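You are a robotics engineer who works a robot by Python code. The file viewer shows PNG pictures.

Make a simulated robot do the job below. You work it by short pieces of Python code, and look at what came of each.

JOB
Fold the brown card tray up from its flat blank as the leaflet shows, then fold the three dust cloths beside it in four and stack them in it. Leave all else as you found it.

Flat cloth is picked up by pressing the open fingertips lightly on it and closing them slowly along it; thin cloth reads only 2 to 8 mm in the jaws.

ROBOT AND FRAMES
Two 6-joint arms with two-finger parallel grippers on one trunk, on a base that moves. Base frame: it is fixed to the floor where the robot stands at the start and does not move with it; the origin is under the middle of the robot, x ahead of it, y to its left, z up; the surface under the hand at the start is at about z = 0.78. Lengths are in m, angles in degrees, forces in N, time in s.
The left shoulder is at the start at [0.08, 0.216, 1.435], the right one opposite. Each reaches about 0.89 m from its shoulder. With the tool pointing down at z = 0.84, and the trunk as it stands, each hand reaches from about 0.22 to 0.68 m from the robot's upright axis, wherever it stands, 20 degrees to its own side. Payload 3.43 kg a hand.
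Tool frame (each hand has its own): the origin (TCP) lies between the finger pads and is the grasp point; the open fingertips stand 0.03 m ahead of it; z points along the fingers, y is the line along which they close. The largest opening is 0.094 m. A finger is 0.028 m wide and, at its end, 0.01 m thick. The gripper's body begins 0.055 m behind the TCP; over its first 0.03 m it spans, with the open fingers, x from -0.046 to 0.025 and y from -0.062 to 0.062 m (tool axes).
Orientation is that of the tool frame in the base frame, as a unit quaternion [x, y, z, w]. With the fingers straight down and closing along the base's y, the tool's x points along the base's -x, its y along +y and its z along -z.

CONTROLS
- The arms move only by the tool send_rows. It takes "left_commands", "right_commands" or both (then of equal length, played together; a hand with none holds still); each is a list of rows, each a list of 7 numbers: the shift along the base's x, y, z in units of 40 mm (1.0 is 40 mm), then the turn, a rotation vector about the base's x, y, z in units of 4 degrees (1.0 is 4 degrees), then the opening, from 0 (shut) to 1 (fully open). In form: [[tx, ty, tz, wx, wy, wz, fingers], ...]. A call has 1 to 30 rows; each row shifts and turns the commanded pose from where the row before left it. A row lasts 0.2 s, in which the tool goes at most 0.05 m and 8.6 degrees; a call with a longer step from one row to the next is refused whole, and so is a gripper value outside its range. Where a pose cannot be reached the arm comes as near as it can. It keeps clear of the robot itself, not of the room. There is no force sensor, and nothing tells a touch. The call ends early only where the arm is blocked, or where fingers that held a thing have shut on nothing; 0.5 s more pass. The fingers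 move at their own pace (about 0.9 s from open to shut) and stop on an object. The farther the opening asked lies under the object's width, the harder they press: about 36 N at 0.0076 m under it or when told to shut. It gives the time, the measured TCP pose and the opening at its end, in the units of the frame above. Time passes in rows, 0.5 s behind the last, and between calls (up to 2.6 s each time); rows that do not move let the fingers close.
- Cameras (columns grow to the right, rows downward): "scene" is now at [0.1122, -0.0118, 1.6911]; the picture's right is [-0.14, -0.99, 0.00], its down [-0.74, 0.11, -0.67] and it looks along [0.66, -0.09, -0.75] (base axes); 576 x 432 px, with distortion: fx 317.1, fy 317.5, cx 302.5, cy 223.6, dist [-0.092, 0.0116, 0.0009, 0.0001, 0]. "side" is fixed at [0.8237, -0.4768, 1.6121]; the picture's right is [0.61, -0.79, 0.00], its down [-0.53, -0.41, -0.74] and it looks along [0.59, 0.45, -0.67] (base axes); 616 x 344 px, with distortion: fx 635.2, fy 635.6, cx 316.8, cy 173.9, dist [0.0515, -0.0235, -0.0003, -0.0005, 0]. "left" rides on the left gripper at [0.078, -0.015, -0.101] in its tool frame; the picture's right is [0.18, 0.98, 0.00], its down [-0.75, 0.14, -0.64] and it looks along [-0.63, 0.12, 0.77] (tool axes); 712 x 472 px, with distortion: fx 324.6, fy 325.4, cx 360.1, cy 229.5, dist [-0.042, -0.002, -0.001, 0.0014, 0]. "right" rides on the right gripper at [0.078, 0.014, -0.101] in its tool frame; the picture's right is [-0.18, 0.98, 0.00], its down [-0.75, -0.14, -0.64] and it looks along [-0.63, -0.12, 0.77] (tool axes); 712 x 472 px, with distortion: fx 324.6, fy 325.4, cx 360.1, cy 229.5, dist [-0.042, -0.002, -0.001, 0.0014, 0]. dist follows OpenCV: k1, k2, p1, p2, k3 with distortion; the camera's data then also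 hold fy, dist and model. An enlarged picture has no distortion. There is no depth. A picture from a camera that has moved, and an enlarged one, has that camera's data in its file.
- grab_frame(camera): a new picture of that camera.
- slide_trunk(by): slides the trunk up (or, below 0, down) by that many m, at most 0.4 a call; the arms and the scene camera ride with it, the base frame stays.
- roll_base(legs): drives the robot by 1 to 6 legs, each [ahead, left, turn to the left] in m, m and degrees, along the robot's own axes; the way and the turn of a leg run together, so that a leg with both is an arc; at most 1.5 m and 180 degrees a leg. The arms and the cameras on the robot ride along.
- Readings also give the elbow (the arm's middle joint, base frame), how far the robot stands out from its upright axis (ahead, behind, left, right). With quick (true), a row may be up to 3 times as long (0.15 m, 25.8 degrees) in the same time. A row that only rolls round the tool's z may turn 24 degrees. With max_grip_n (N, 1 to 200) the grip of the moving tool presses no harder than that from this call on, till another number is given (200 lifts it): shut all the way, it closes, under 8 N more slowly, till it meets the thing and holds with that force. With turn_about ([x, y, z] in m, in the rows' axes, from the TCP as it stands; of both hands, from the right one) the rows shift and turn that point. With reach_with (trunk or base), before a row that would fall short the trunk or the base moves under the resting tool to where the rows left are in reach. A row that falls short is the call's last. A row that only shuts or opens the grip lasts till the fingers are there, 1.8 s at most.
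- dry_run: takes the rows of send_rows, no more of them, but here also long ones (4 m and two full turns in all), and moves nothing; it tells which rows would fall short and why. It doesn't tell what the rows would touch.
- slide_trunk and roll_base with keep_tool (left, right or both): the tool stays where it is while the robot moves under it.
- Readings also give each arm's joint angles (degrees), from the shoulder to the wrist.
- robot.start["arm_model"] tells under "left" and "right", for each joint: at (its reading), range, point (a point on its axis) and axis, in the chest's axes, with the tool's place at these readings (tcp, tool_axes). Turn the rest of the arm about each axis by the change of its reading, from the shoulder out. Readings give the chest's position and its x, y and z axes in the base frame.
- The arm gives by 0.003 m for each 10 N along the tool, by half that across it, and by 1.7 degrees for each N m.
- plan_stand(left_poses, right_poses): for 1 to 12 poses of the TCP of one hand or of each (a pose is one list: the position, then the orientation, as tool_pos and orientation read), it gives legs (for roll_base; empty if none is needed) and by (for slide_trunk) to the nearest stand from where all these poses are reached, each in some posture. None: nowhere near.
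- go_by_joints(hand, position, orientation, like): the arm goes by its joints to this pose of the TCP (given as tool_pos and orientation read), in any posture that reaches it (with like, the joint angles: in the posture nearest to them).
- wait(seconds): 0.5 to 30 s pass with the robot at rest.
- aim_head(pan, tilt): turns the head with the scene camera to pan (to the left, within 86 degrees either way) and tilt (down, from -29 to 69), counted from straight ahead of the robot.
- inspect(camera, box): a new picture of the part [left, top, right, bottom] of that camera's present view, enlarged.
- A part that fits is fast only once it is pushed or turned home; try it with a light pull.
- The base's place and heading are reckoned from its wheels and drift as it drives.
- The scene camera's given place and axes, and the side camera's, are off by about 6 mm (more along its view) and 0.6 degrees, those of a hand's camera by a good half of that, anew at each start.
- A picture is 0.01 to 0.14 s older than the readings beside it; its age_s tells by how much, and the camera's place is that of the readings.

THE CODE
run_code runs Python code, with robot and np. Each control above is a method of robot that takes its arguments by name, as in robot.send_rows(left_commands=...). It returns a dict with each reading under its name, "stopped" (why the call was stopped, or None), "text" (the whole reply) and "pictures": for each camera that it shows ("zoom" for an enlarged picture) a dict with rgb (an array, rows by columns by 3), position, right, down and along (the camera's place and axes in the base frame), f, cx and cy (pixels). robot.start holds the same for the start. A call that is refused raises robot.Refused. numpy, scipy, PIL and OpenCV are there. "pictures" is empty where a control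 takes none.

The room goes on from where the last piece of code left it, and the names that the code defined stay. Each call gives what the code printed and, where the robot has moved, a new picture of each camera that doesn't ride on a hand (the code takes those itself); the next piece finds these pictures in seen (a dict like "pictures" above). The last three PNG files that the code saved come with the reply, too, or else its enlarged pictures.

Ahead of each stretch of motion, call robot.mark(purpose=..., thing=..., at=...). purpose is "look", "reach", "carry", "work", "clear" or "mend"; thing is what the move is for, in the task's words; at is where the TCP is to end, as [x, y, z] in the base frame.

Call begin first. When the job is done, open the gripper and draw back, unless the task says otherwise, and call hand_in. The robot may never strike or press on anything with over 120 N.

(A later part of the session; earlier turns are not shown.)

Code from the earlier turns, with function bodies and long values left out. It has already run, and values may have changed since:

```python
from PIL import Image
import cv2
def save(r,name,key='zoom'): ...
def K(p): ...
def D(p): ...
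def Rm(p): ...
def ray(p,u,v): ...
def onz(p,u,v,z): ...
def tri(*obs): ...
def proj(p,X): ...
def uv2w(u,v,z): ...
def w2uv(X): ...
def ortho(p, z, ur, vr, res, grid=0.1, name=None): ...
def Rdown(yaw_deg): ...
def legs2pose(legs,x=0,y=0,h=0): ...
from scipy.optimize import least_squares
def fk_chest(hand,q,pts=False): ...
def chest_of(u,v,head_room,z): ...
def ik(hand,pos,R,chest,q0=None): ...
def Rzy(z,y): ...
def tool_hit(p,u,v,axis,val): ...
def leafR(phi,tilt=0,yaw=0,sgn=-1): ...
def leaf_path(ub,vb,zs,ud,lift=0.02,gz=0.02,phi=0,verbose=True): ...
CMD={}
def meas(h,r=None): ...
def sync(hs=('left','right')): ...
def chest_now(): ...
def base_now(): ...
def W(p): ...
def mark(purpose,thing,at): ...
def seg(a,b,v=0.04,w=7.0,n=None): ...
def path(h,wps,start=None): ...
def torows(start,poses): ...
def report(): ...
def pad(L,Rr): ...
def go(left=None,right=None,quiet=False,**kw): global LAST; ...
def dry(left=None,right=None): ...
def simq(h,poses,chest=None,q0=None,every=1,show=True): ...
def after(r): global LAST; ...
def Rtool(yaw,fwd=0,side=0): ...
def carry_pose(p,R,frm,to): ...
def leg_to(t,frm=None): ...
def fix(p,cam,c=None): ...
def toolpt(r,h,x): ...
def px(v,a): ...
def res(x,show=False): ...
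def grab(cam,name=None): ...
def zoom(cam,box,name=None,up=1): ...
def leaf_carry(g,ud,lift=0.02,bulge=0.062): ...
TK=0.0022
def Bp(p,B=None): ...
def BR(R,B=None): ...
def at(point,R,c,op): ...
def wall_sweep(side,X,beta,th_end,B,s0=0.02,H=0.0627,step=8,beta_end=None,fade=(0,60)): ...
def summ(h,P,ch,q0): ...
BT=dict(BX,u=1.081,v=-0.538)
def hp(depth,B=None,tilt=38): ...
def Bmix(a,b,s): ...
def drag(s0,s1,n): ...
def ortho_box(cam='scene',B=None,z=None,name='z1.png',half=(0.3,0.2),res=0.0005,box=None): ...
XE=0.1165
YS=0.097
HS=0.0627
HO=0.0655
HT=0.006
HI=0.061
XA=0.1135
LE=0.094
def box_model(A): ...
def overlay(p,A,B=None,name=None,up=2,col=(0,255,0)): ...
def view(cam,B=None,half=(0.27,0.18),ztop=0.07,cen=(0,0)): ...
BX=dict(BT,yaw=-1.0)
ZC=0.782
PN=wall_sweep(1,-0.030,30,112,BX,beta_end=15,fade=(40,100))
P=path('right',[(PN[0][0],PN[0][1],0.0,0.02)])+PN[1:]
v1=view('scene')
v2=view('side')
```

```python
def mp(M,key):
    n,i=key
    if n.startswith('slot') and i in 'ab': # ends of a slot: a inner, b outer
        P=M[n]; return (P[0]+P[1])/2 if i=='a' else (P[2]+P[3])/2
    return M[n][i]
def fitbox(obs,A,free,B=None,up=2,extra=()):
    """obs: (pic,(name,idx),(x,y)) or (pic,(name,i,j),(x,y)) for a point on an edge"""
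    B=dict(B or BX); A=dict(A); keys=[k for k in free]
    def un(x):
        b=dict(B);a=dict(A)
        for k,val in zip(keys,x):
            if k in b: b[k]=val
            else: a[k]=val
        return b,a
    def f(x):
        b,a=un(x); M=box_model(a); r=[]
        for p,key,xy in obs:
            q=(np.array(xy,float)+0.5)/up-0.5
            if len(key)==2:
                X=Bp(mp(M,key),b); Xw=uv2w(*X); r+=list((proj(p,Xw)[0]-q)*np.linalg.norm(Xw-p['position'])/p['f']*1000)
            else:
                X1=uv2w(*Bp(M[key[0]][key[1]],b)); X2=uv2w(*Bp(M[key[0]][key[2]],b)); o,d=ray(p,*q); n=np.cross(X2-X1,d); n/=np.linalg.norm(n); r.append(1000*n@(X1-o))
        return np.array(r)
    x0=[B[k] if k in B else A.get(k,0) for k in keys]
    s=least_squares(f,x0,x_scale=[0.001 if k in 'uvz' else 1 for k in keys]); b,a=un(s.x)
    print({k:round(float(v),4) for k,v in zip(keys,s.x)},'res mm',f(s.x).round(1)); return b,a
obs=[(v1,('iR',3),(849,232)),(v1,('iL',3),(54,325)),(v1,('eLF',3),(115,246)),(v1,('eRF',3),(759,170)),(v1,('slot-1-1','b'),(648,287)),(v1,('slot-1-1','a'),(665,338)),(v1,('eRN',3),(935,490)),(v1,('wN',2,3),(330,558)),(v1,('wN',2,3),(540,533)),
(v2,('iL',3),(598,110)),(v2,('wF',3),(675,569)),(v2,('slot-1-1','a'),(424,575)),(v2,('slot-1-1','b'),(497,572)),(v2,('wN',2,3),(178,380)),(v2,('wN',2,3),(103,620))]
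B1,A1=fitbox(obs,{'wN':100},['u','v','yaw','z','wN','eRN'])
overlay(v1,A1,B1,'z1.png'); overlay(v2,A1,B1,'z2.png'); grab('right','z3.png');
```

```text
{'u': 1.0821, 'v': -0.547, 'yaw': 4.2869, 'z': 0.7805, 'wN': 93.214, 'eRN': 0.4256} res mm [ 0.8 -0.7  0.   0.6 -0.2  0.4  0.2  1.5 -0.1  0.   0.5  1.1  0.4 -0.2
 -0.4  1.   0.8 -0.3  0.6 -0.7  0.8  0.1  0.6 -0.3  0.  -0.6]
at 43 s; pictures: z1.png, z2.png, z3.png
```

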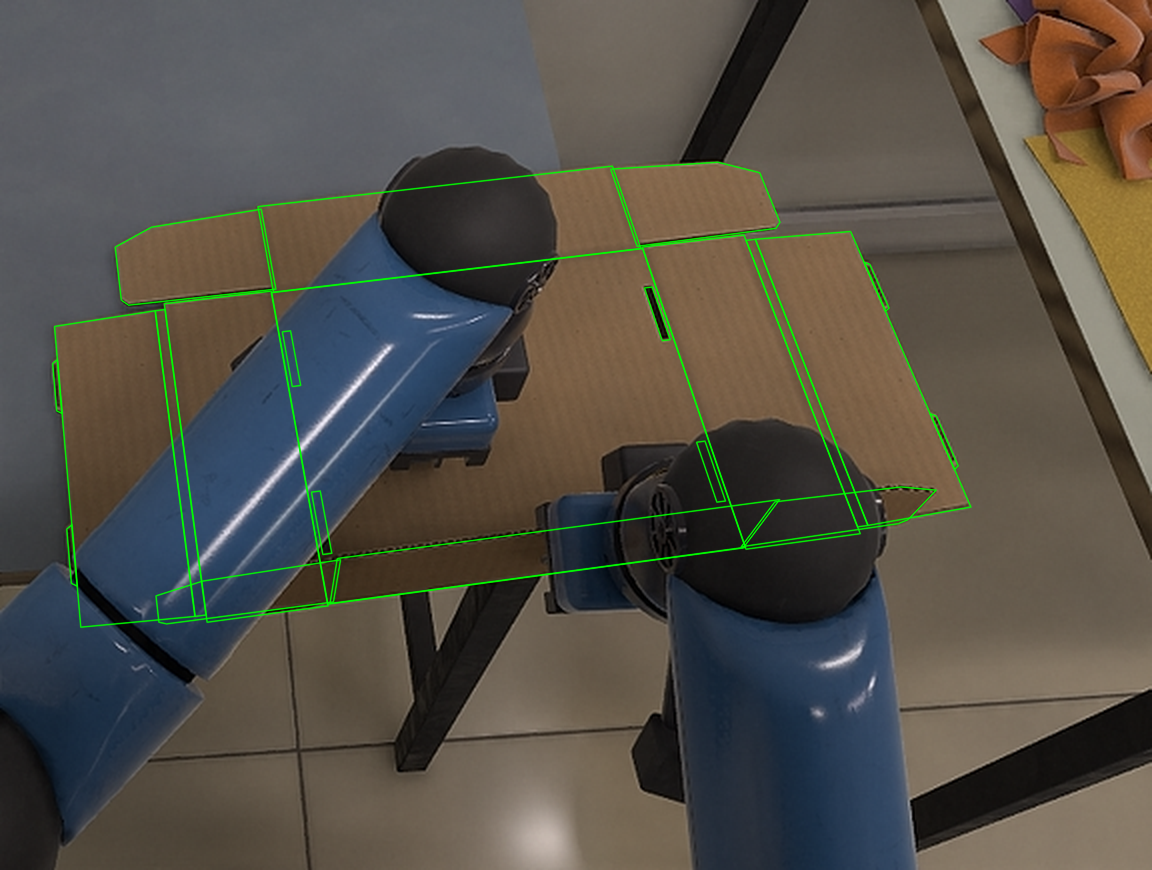

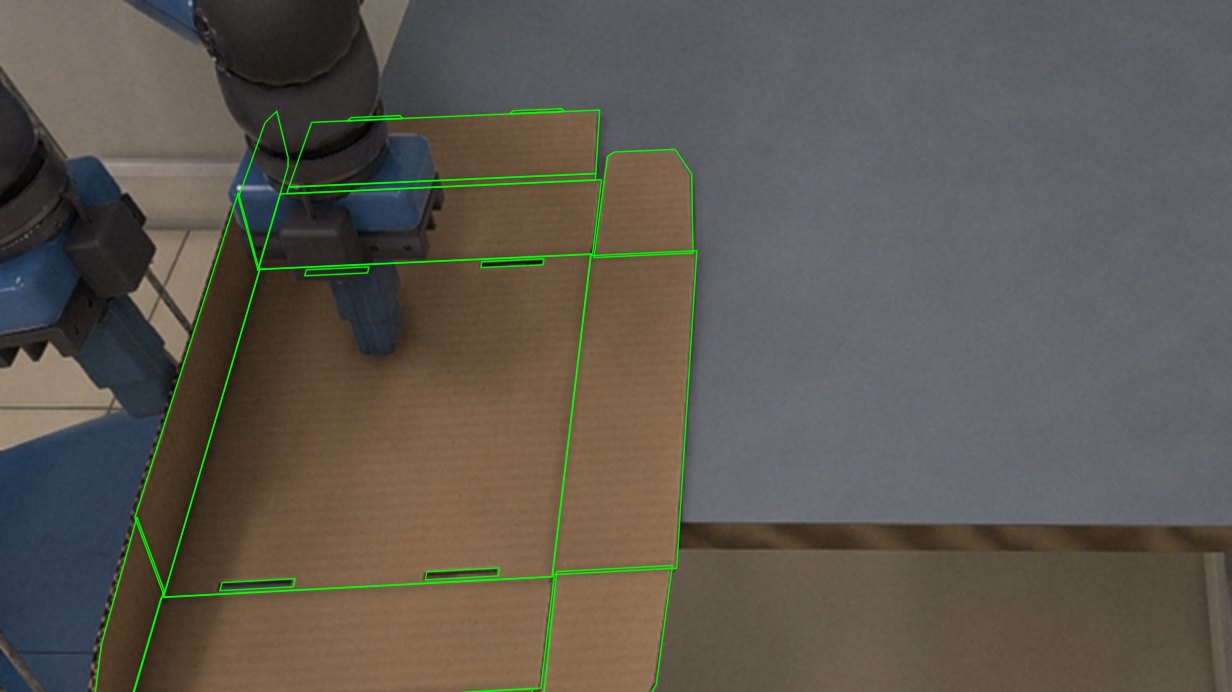

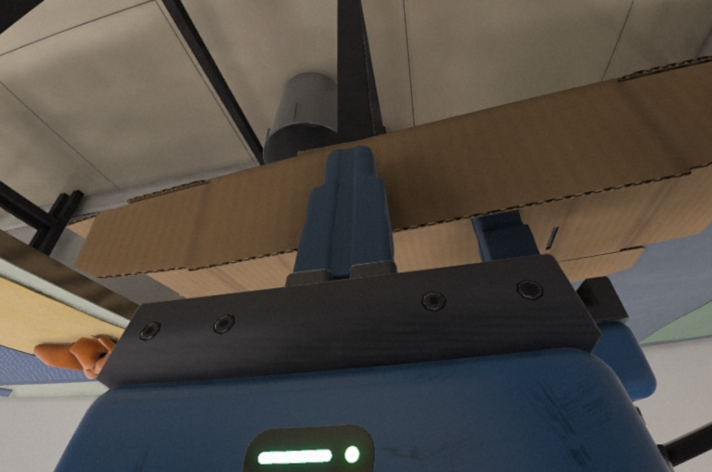

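```python
BX=dict(B1,z=0.7815)
Lp=CMD['left']; Lq=(Lp[0]+[0,0,-0.005],Lp[1],0.0)
def wall_pose(side,X,th,beta,B,r=0.045):
    t=np.radians(th); p=r*np.array([np.cos(t),np.sin(t)])+TK*np.array([np.sin(t),-np.cos(t)])
    return at(Bp([X,side*(0.097+p[0]),p[1]],B),BR(Rtool(0,side*beta),B),np.array([-side*0.0137,0,0.03]),0.0)
P=[CMD['right']]*2+[wall_pose(1,-0.022,th,15,BX) for th in (101,106,111,116,119)]
print([np.round(p[0]-CMD['right'][0],4) for p in P]); dry([Lq],P)
go([Lq],P)
v1=view('scene'); v2=view('side')
overlay(v1,{'wN':116},BX,'z1.png'); overlay(v2,{'wN':116},BX,'z2.png');
```

```text
[array([0., 0., 0.]), array([0., 0., 0.]), array([-0.0005, -0.0034,  0.0037]), array([-0.0003, -0.0073,  0.0029]), array([ 0.    , -0.011 ,  0.0019]), array([ 0.0003, -0.0147,  0.0005]), array([ 0.0005, -0.0168, -0.0005])]
dry: every row is in reach
left [ 1.1339 -0.5263  0.8127] err mm [-1.6 -2.8  9.5] deg 0.6 w 0.0 q [-45.8, 21.4, 0.0, 83.6, -0.4, -104.7, -43.5]
right [ 1.0528 -0.4463  0.8486] err mm [0.1 4.5 1.2] deg 0.2 w 0.0 q [0.2, -21.0, 0.0, 136.5, 1.2, -100.6, -4.9]
t 44.6 chest z 1.2946 stopped None
at 45 s; pictures: scene, side, z1.png, z2.png
```

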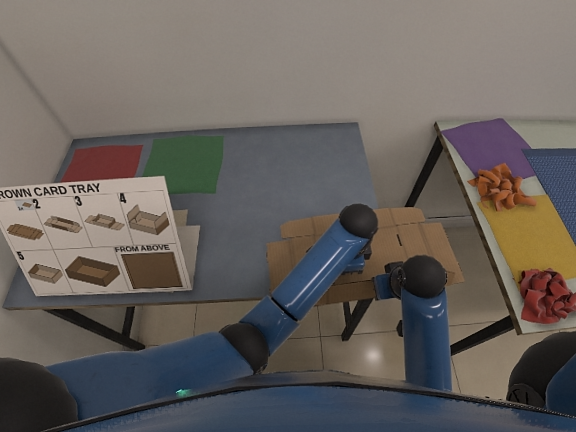

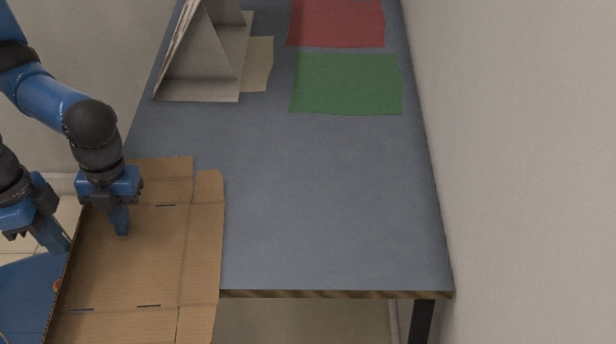

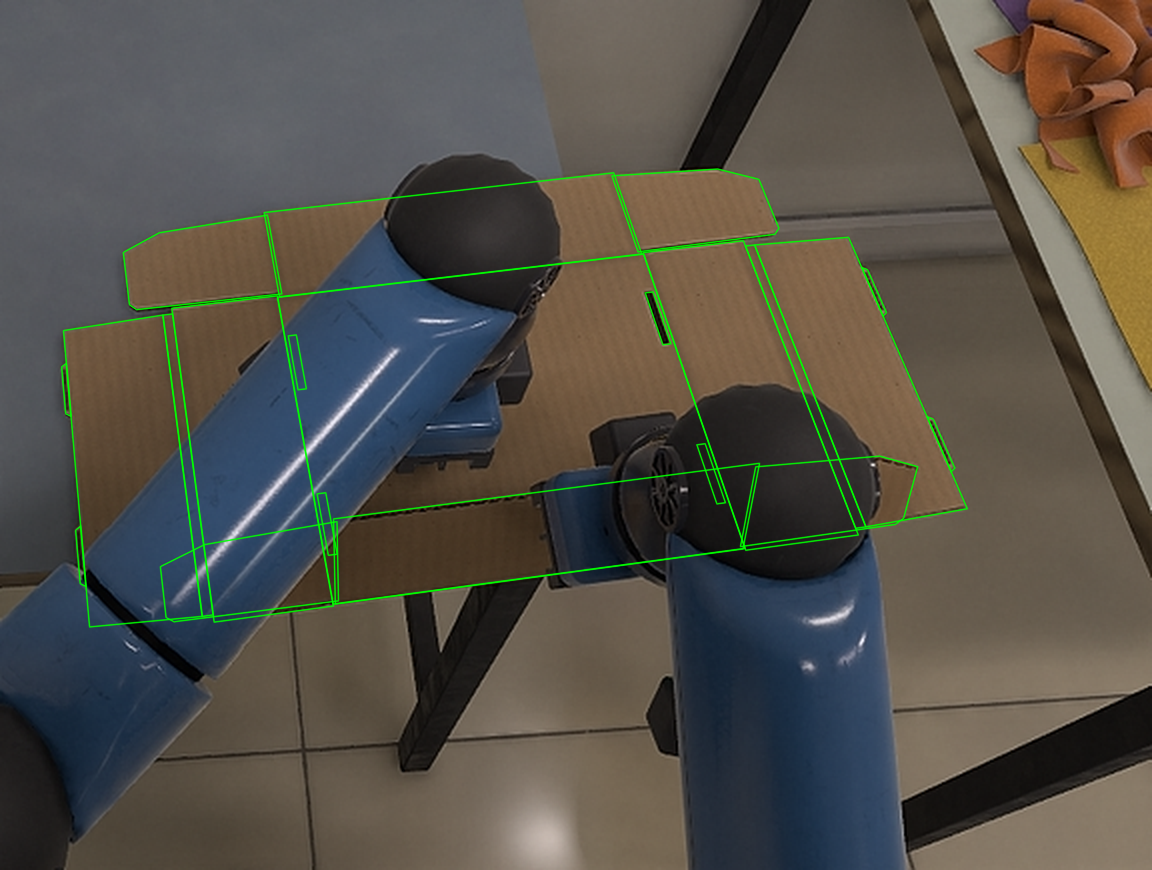

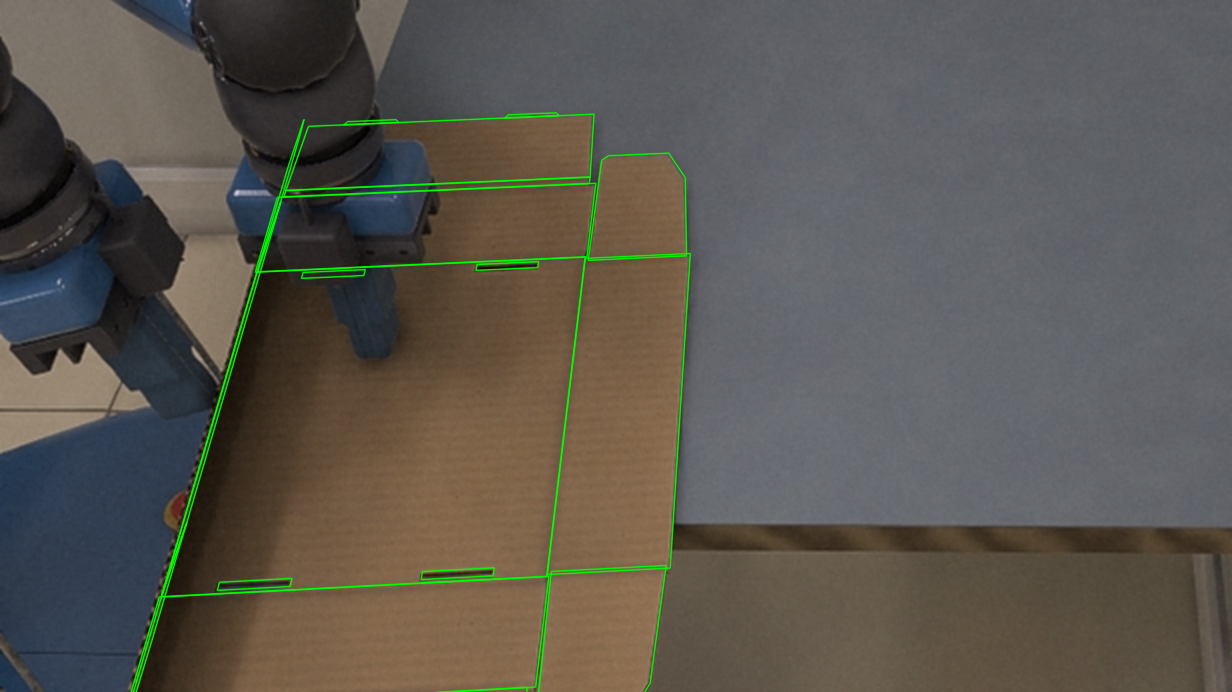

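```python
P=[wall_pose(1,-0.022,th,15,BX,r) for th,r in ((105,0.045),(90,0.047),(76,0.051),(66,0.055))]
mark('clear','near long wall of the tray',P[-1][0]); go(right=P)
v1=view('scene'); v2=view('side')
overlay(v1,{'wN':90},BX,'z1.png'); overlay(v2,{'wN':90},BX,'z2.png');
```

```text
left [ 1.1338 -0.5264  0.8127] err mm [-1.7 -2.9  9.5] deg 0.5 w 0.0 q [-45.8, 21.4, 0.0, 83.6, -0.4, -104.7, -43.4]
right [ 1.0485 -0.405   0.8562] err mm [-1.   1.6 -0.1] deg 0.3 w 0.0 q [2.0, -28.4, 0.0, 142.4, 1.7, -99.0, -6.5]
t 46.4 chest z 1.2946 stopped None
at 46 s; pictures: scene, side, z1.png, z2.png
```

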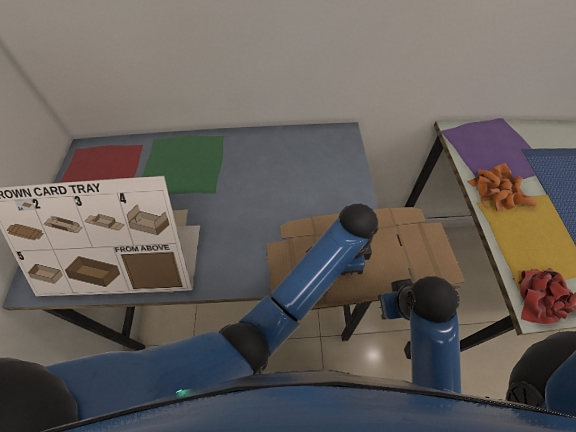

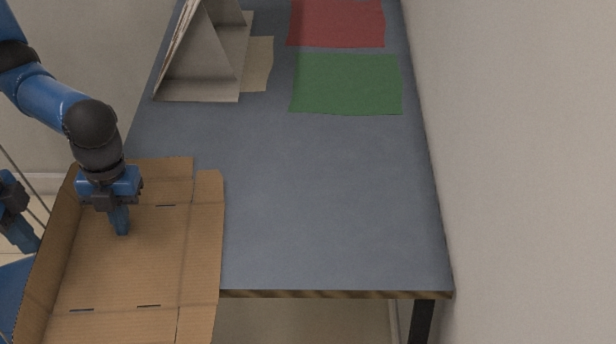

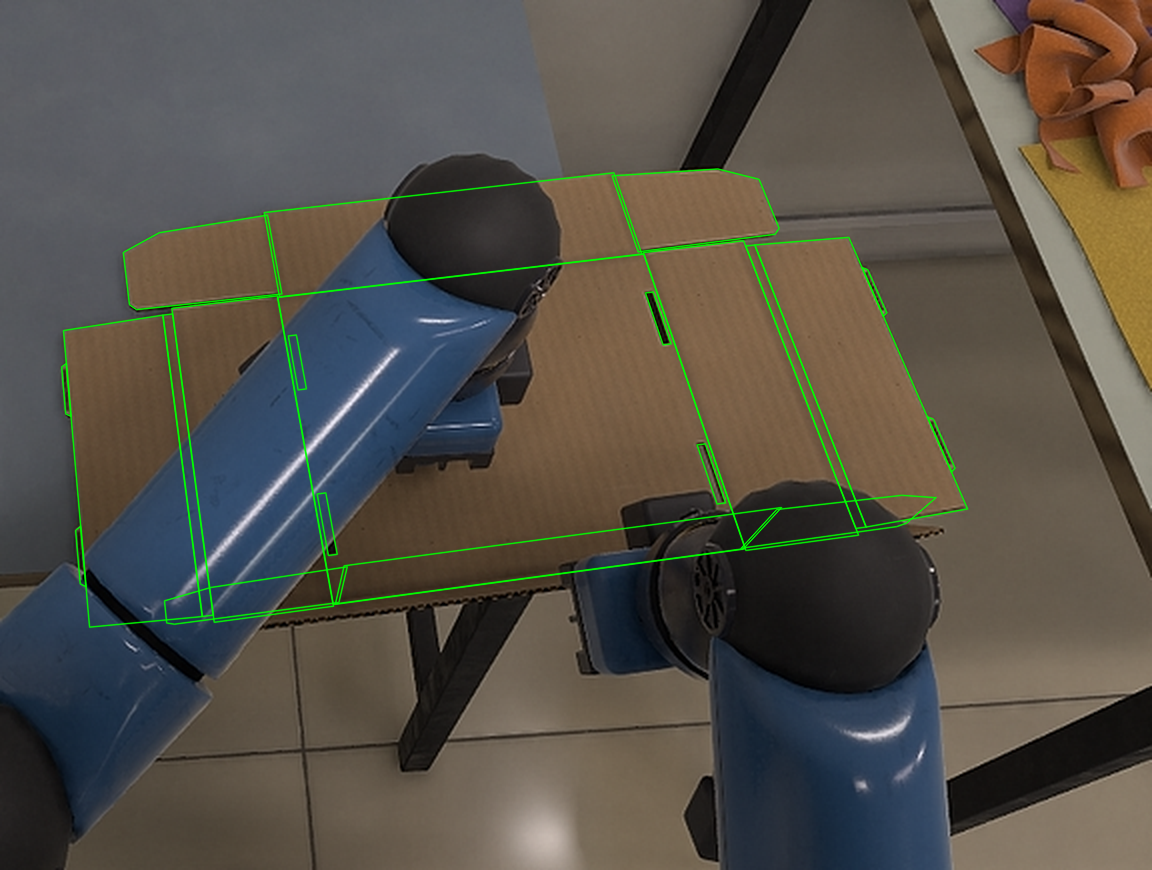

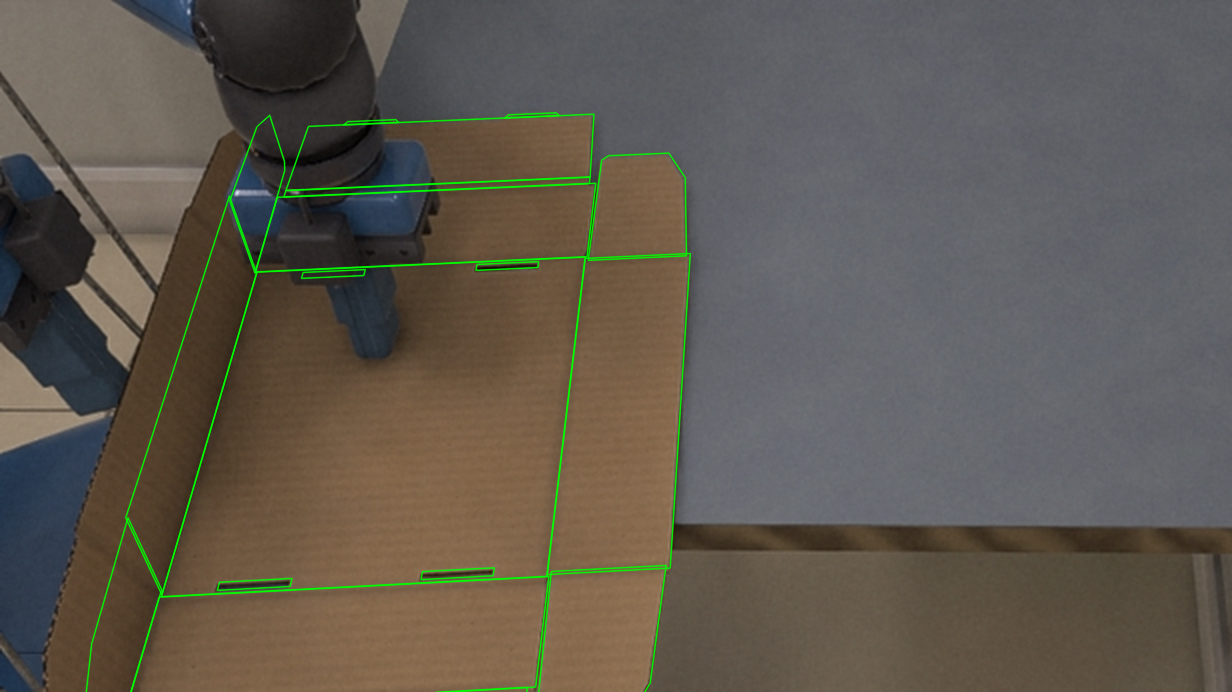

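```python
_,A1=fitbox([(v1,('wN',2,3),(400,606)),(v1,('wN',2,3),(550,588)),(v1,('eRN',3),(944,529)),(v2,('wN',2,3),(150,320)),(v2,('wN',2,3),(100,475))],{'wN':70},['wN'])
zoom('side',[0,215,80,275],'z1.png',2); p=grab('right'); overlay(p,A1,BX,'z2.png',1.5); p=grab('left'); overlay(p,A1,BX,'z3.png',1.5);
```

```text
{'wN': 68.3089} res mm [-0.1  1.1  0.9 -0.1 -0.  -1.4]
at 46 s; pictures: z1.png, z2.png, z3.png
```

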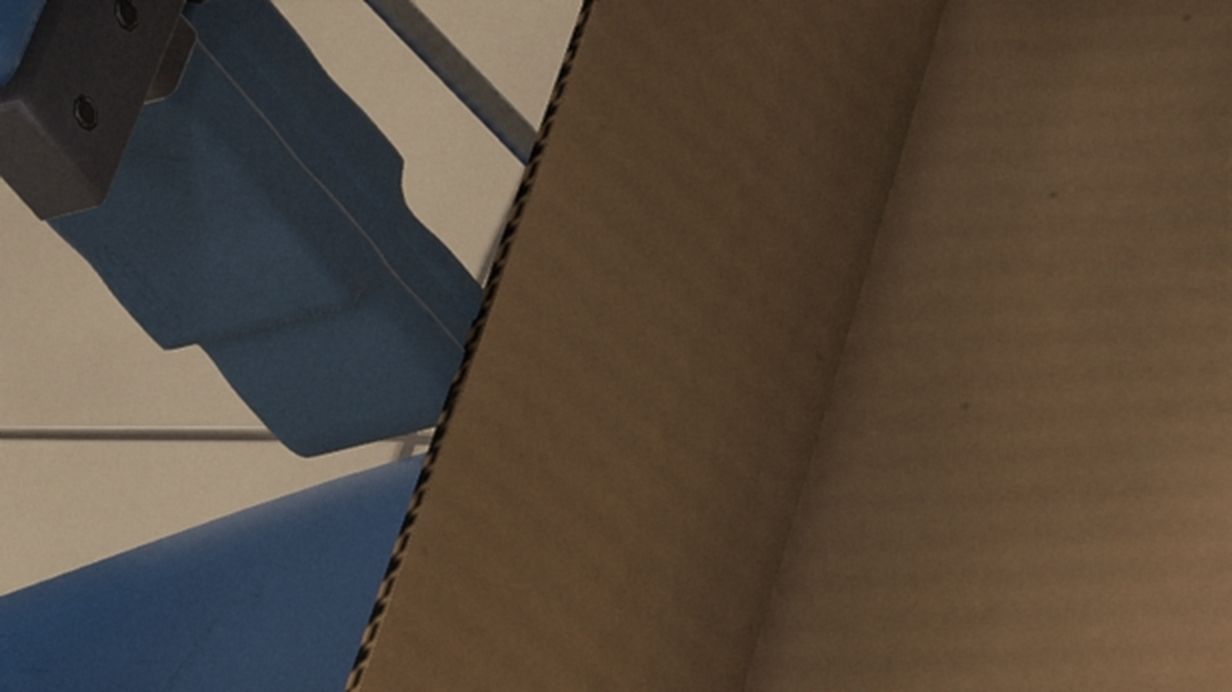

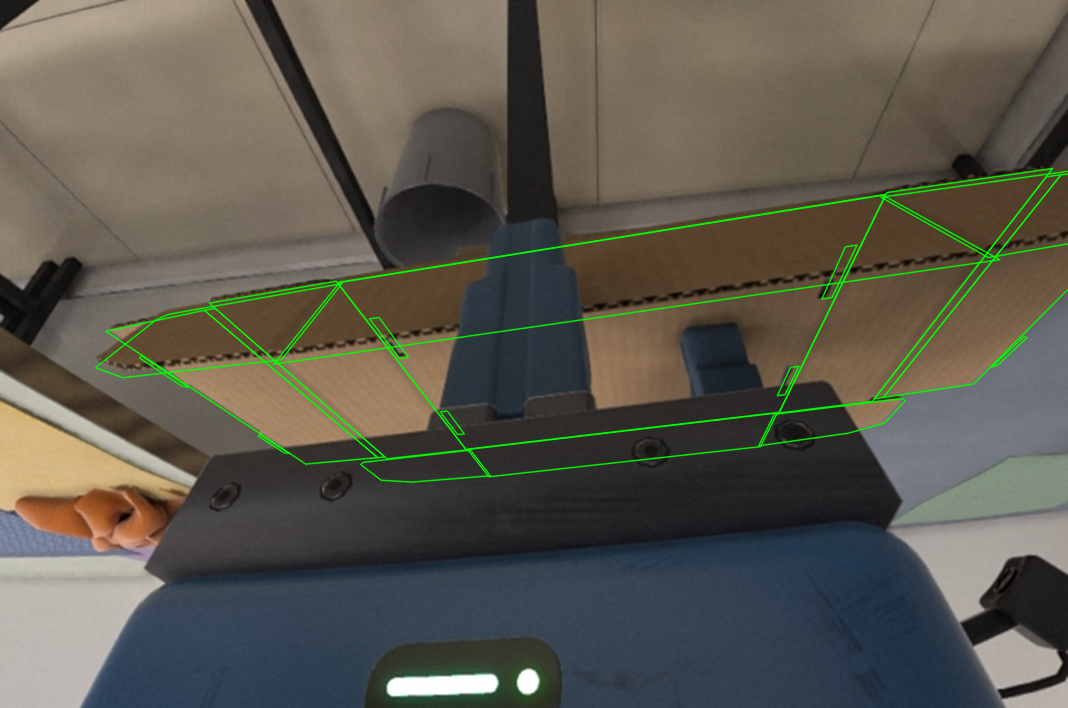

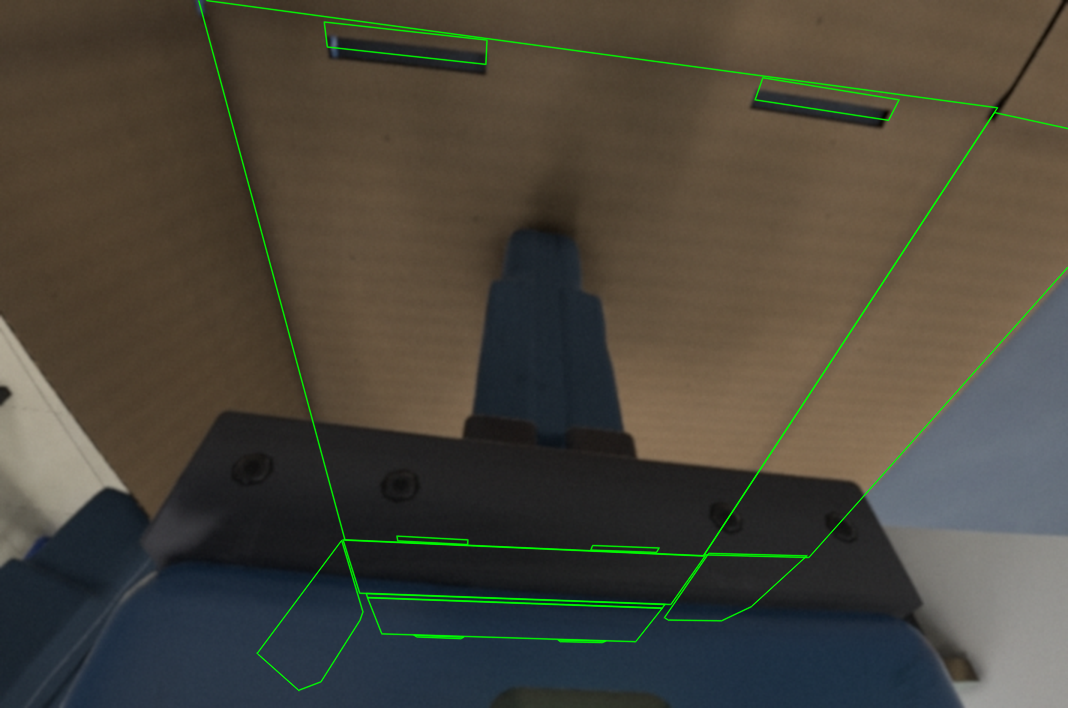

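```python
P=[wall_pose(1,-0.028,72,17,BX,0.052),wall_pose(1,-0.035,80,19,BX,0.051)]+[wall_pose(1,-0.038,th,min(24,19+(th-80)/8),BX,0.05) for th in (92,104,116,127,137,144,149)]
summ('right',P,chest_now(),None); dry(right=P)
mark('work','near long wall of the tray, set the crease',P[-1][0]); go(right=P)
v1=view('scene'); v2=view('side')
overlay(v1,{'wN':145},BX,'z1.png'); overlay(v2,{'wN':145},BX,'z2.png');
```

```text
j1 4.0 7.0 j4 133.0 142.0 j5 3.0 5.0 j6 -97.0 -86.0 j7 -11.0 -8.0 maxerr 0.0
dry: every row is in reach
left [ 1.1337 -0.5262  0.8127] err mm [-1.8 -2.7  9.5] deg 0.9 w 0.0 q [-45.7, 21.4, 0.0, 83.4, -0.5, -104.4, -43.4]
right [ 1.0374 -0.4654  0.8356] err mm [-0.8  4.6  4.6] deg 0.6 w 0.0 q [5.1, -24.1, 0.0, 133.9, 3.7, -85.8, -9.4]
t 48.5 chest z 1.2947 stopped None
at 49 s; pictures: scene, side, z1.png, z2.png
```

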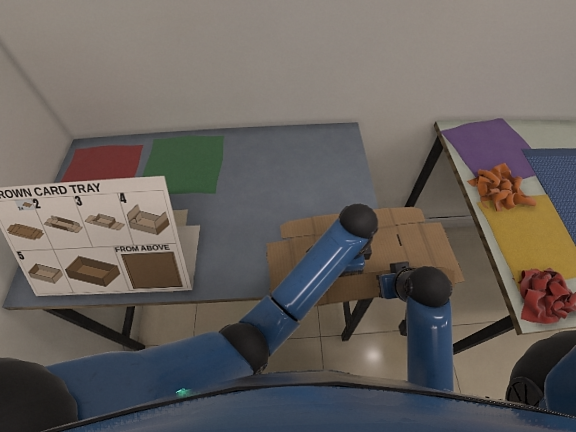

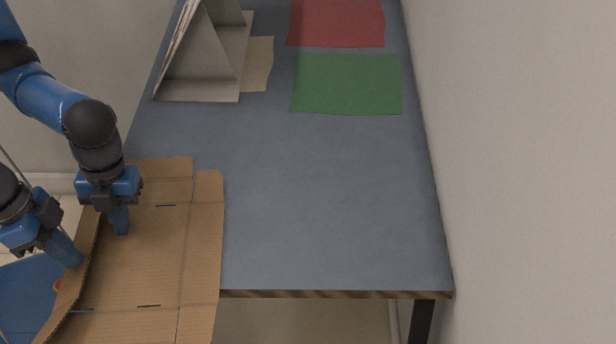

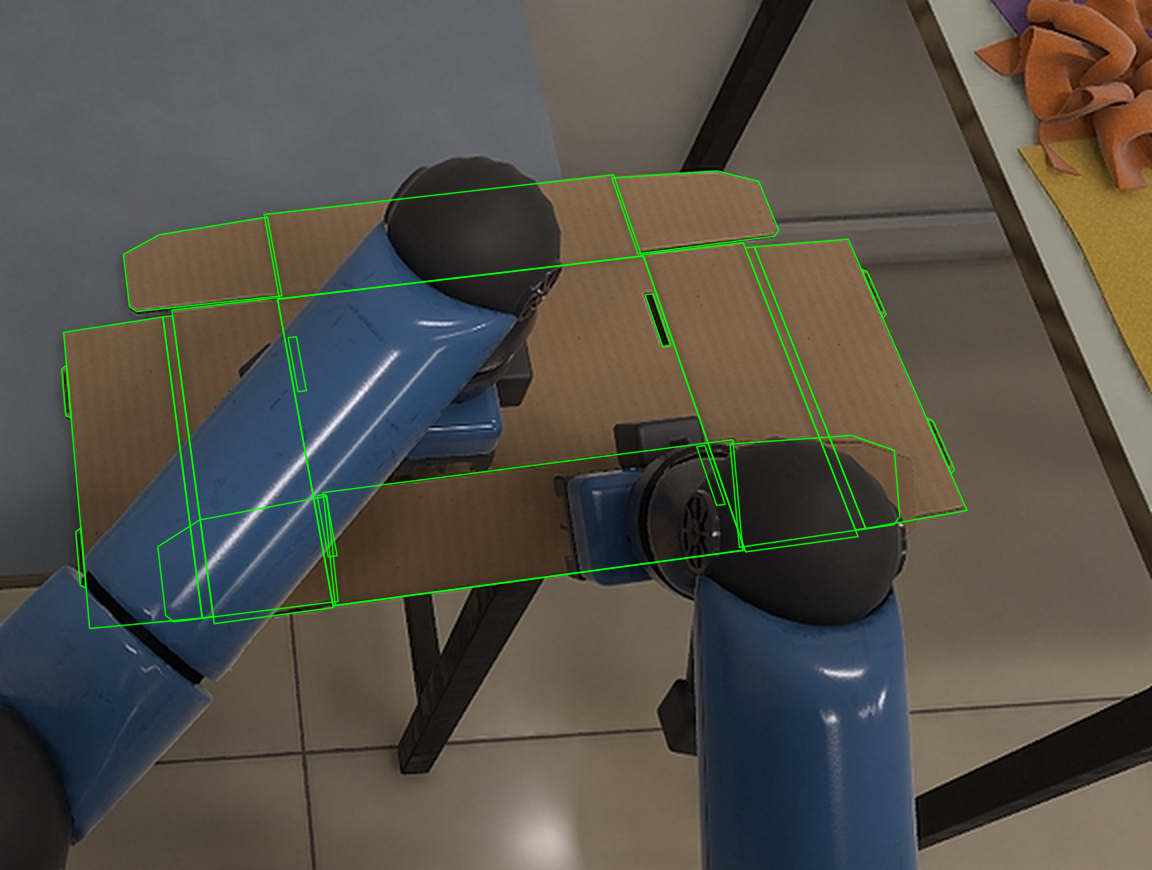

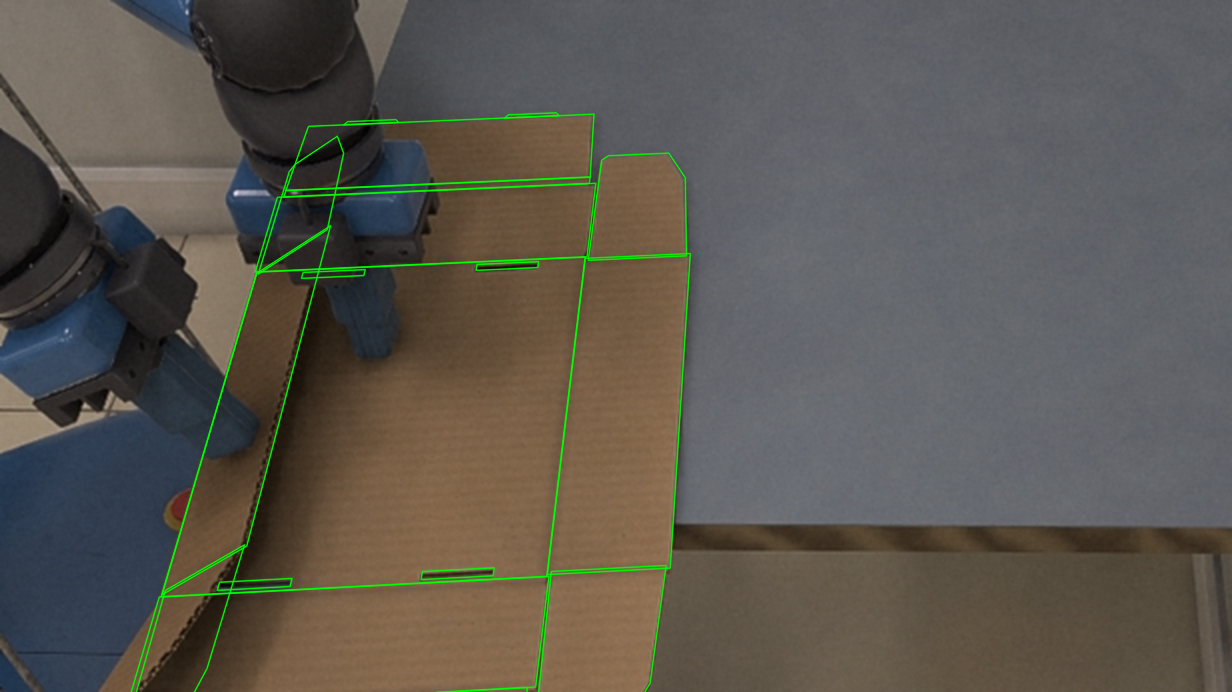

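```python
v3=zoom('side',[20,270,140,344],'z1.png',2)
v4=zoom('scene',[400,255,480,315],'z2.png',2)
p=grab('right'); overlay(p,{'wN':140},BX,'z3.png',1.5);
```

```text
at 49 s; pictures: z1.png, z2.png, z3.png
```

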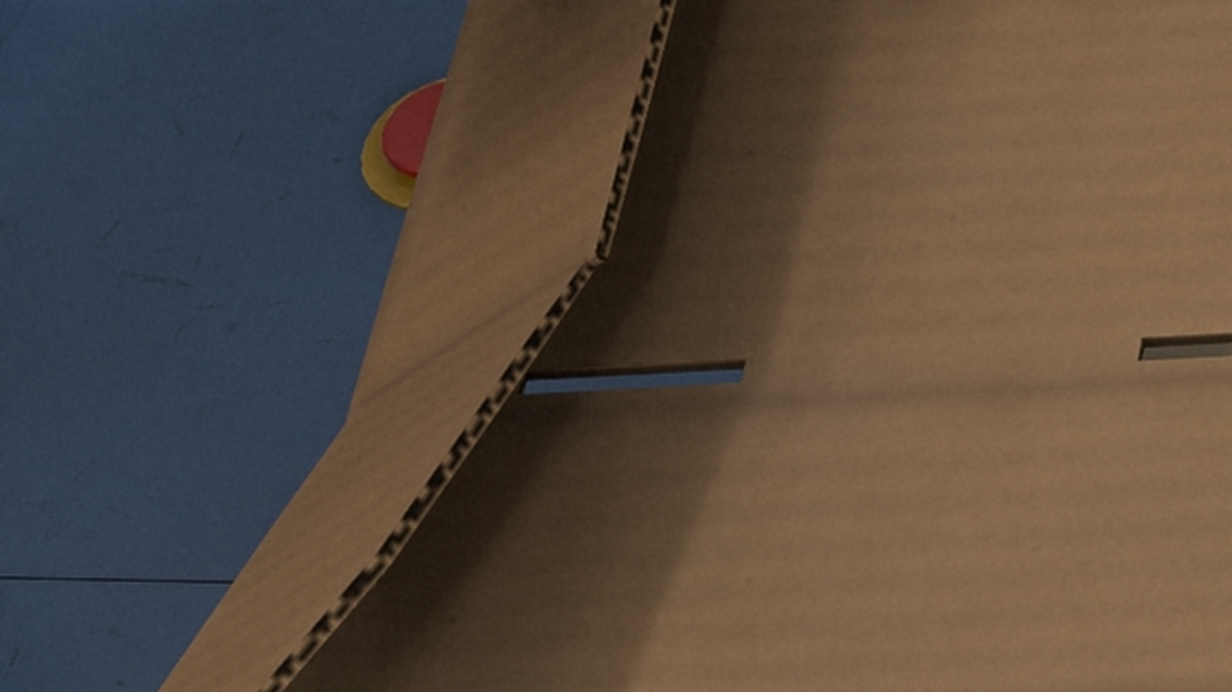

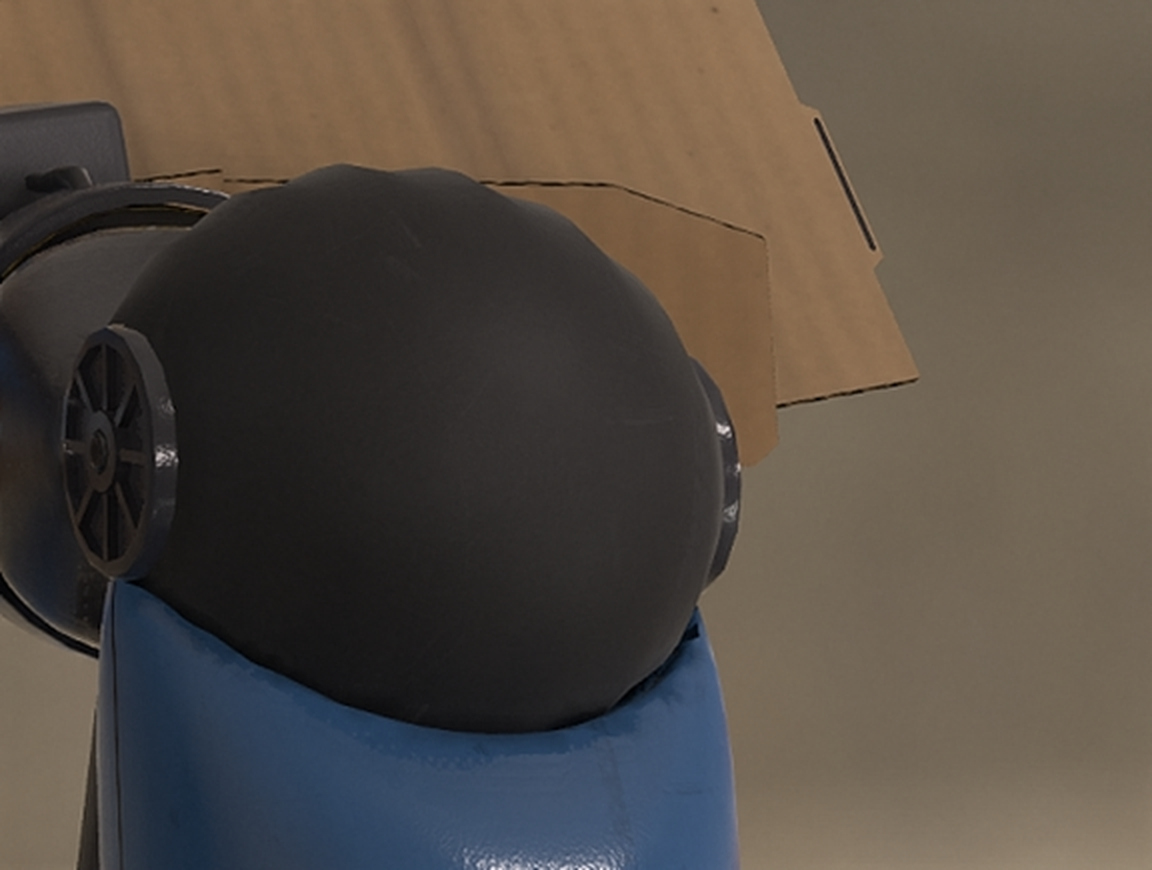

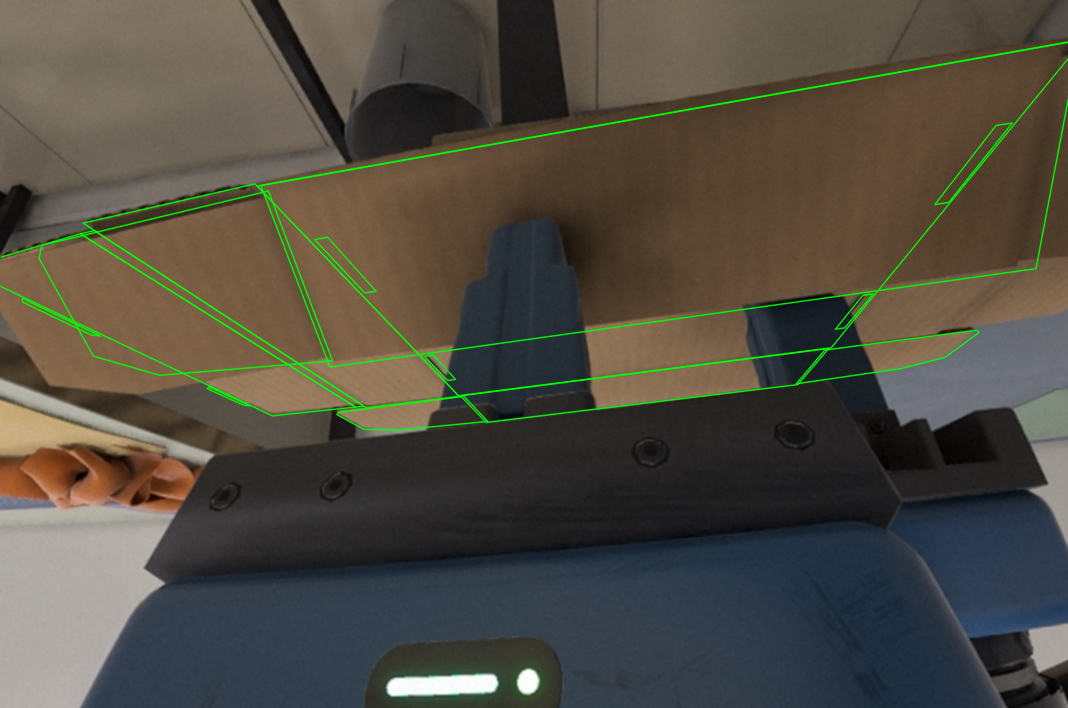

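```python
P=[wall_pose(1,-0.038,th,b_,BX,r) for th,r,b_ in ((135,0.05,24),(118,0.05,22),(100,0.051,20),(85,0.054,18),(74,0.058,16))]
mark('clear','near long wall of the tray',P[-1][0]); go(right=P)
v1=view('scene'); v2=view('side')
overlay(v1,{'wN':90},BX,'z1.png'); overlay(v2,{'wN':90},BX,'z2.png');
```

```text
left [ 1.1338 -0.5263  0.8127] err mm [-1.8 -2.8  9.5] deg 0.6 w 0.0 q [-45.7, 21.4, 0.0, 83.7, -0.3, -104.7, -43.4]
right [ 1.0332 -0.412   0.8618] err mm [-0.7  1.7  0.1] deg 0.4 w 0.0 q [7.3, -27.3, 0.0, 142.6, 3.5, -99.5, -11.0]
t 50.6 chest z 1.2946 stopped None
at 51 s; pictures: scene, side, z1.png, z2.png
```

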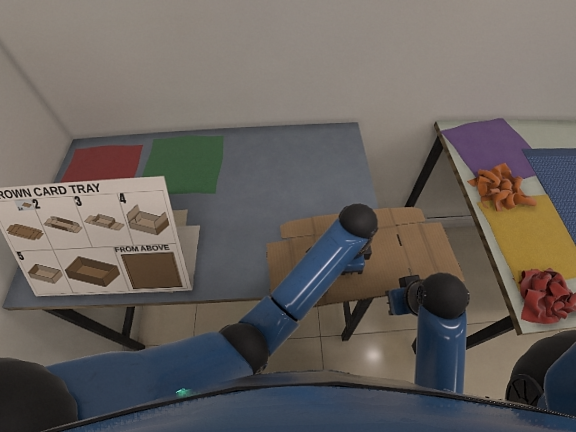

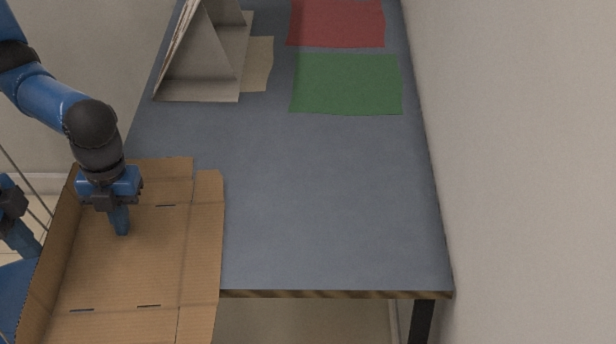

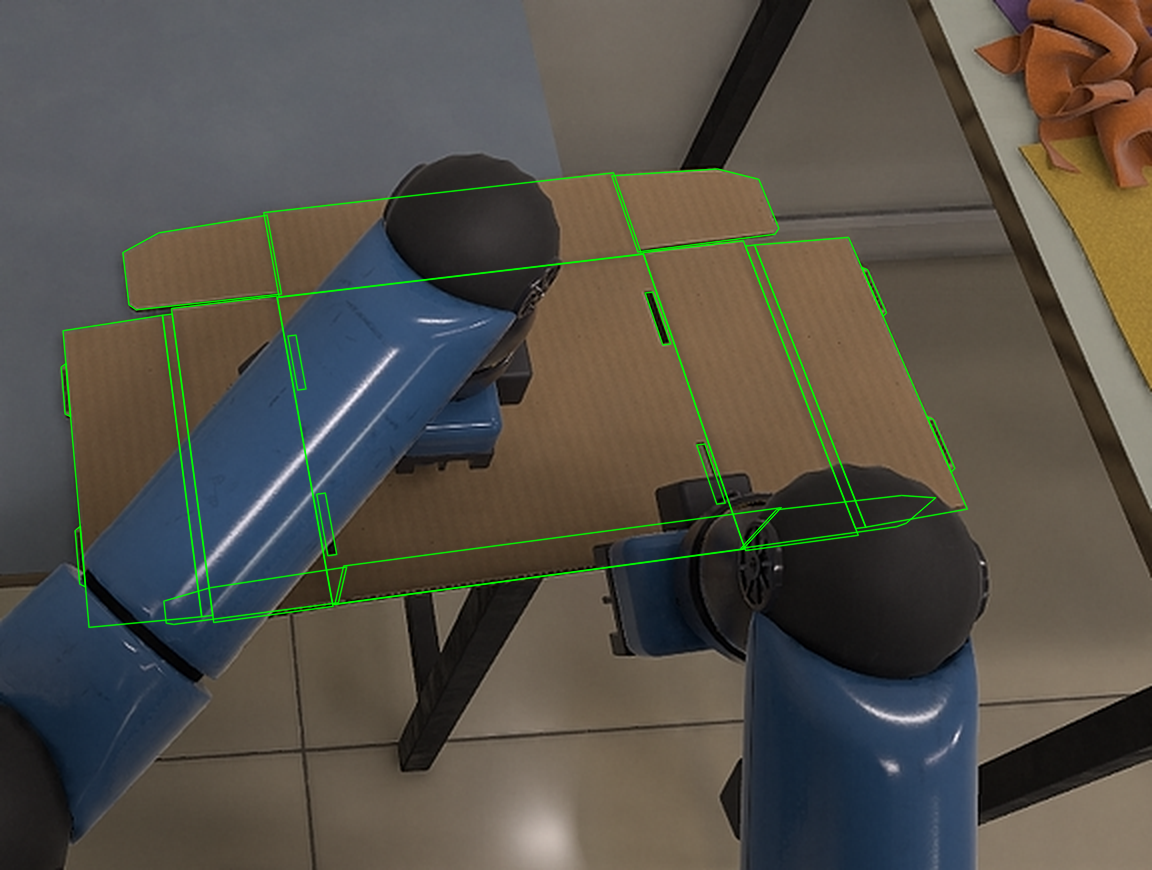

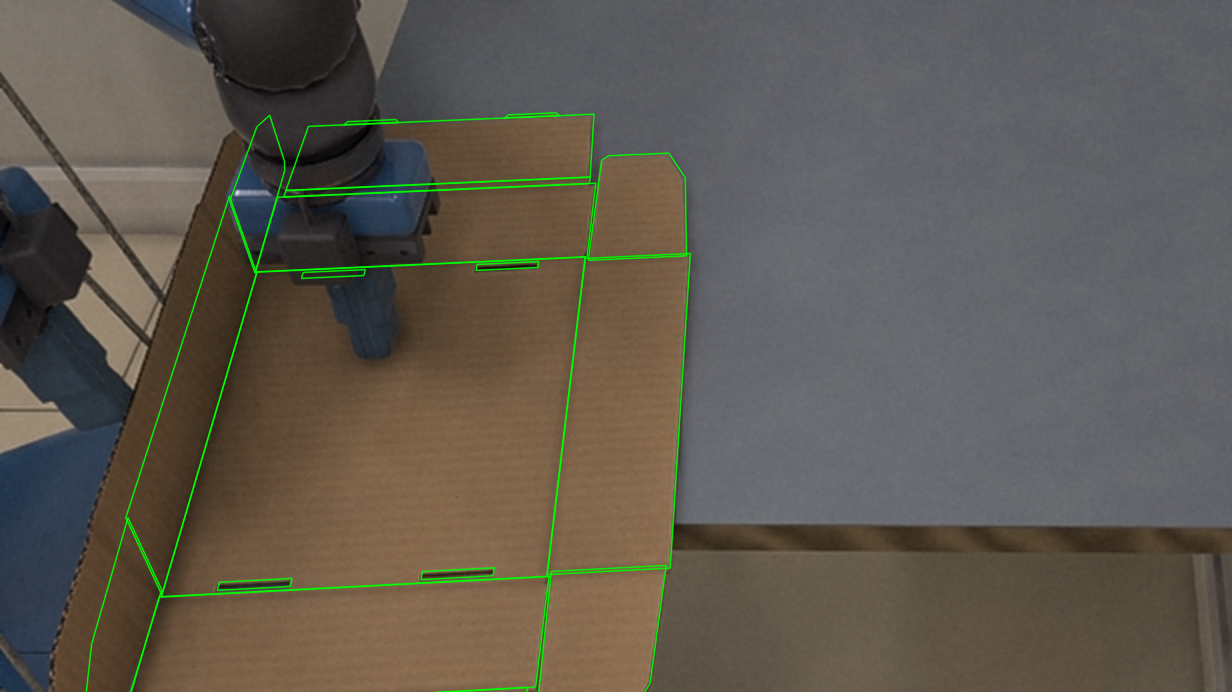

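```python
c=CMD['right']
P=path('right',[(c[0]+[-0.012,0.002,0.016],None,0.0,0.02),(c[0]+[-0.04,-0.03,0.045],BR(Rtool(0,14)),0.0,0.03),(c[0]+[-0.055,-0.075,0.05],BR(Rtool(0,12)),0.0,0.045)])
summ('right',P,chest_now(),None); dry(right=P)
mark('reach','far long wall of the tray',wall_sweep(-1,-0.095,21,125,BX)[0][0]); go(right=P)
v1=view('scene'); v2=view('side')
overlay(v1,{'wN':70},BX,'z1.png'); overlay(v2,{'wN':70},BX,'z2.png');
```

```text
j1 9.0 16.0 j4 136.0 145.0 j5 4.0 6.0 j6 -115.0 -102.0 j7 -18.0 -13.0 maxerr 6.5
dry: right hand would fall short: row 5, 6 (row 5: joint 5 at its end (1 is at the shoulder); short by 0.02 m and 1.0 degrees; the last pose is in reach with the trunk moved by 0.05 m; with reach_with the robot looks for a place from which the rows are in reach)
left [ 1.1338 -0.5263  0.8127] err mm [-1.8 -2.8  9.5] deg 0.6 w 0.0 q [-45.7, 21.4, 0.0, 83.7, -0.3, -104.7, -43.4]
right [ 0.9916 -0.4457  0.9057] err mm [12.7 42.9 -6. ] deg 2.1 w 0.0 q [16.4, -14.0, 0.0, 142.8, 5.6, -115.5, -18.3]
t 52.0 chest z 1.2946 stopped None
at 52 s; pictures: scene, side, z1.png, z2.png
```

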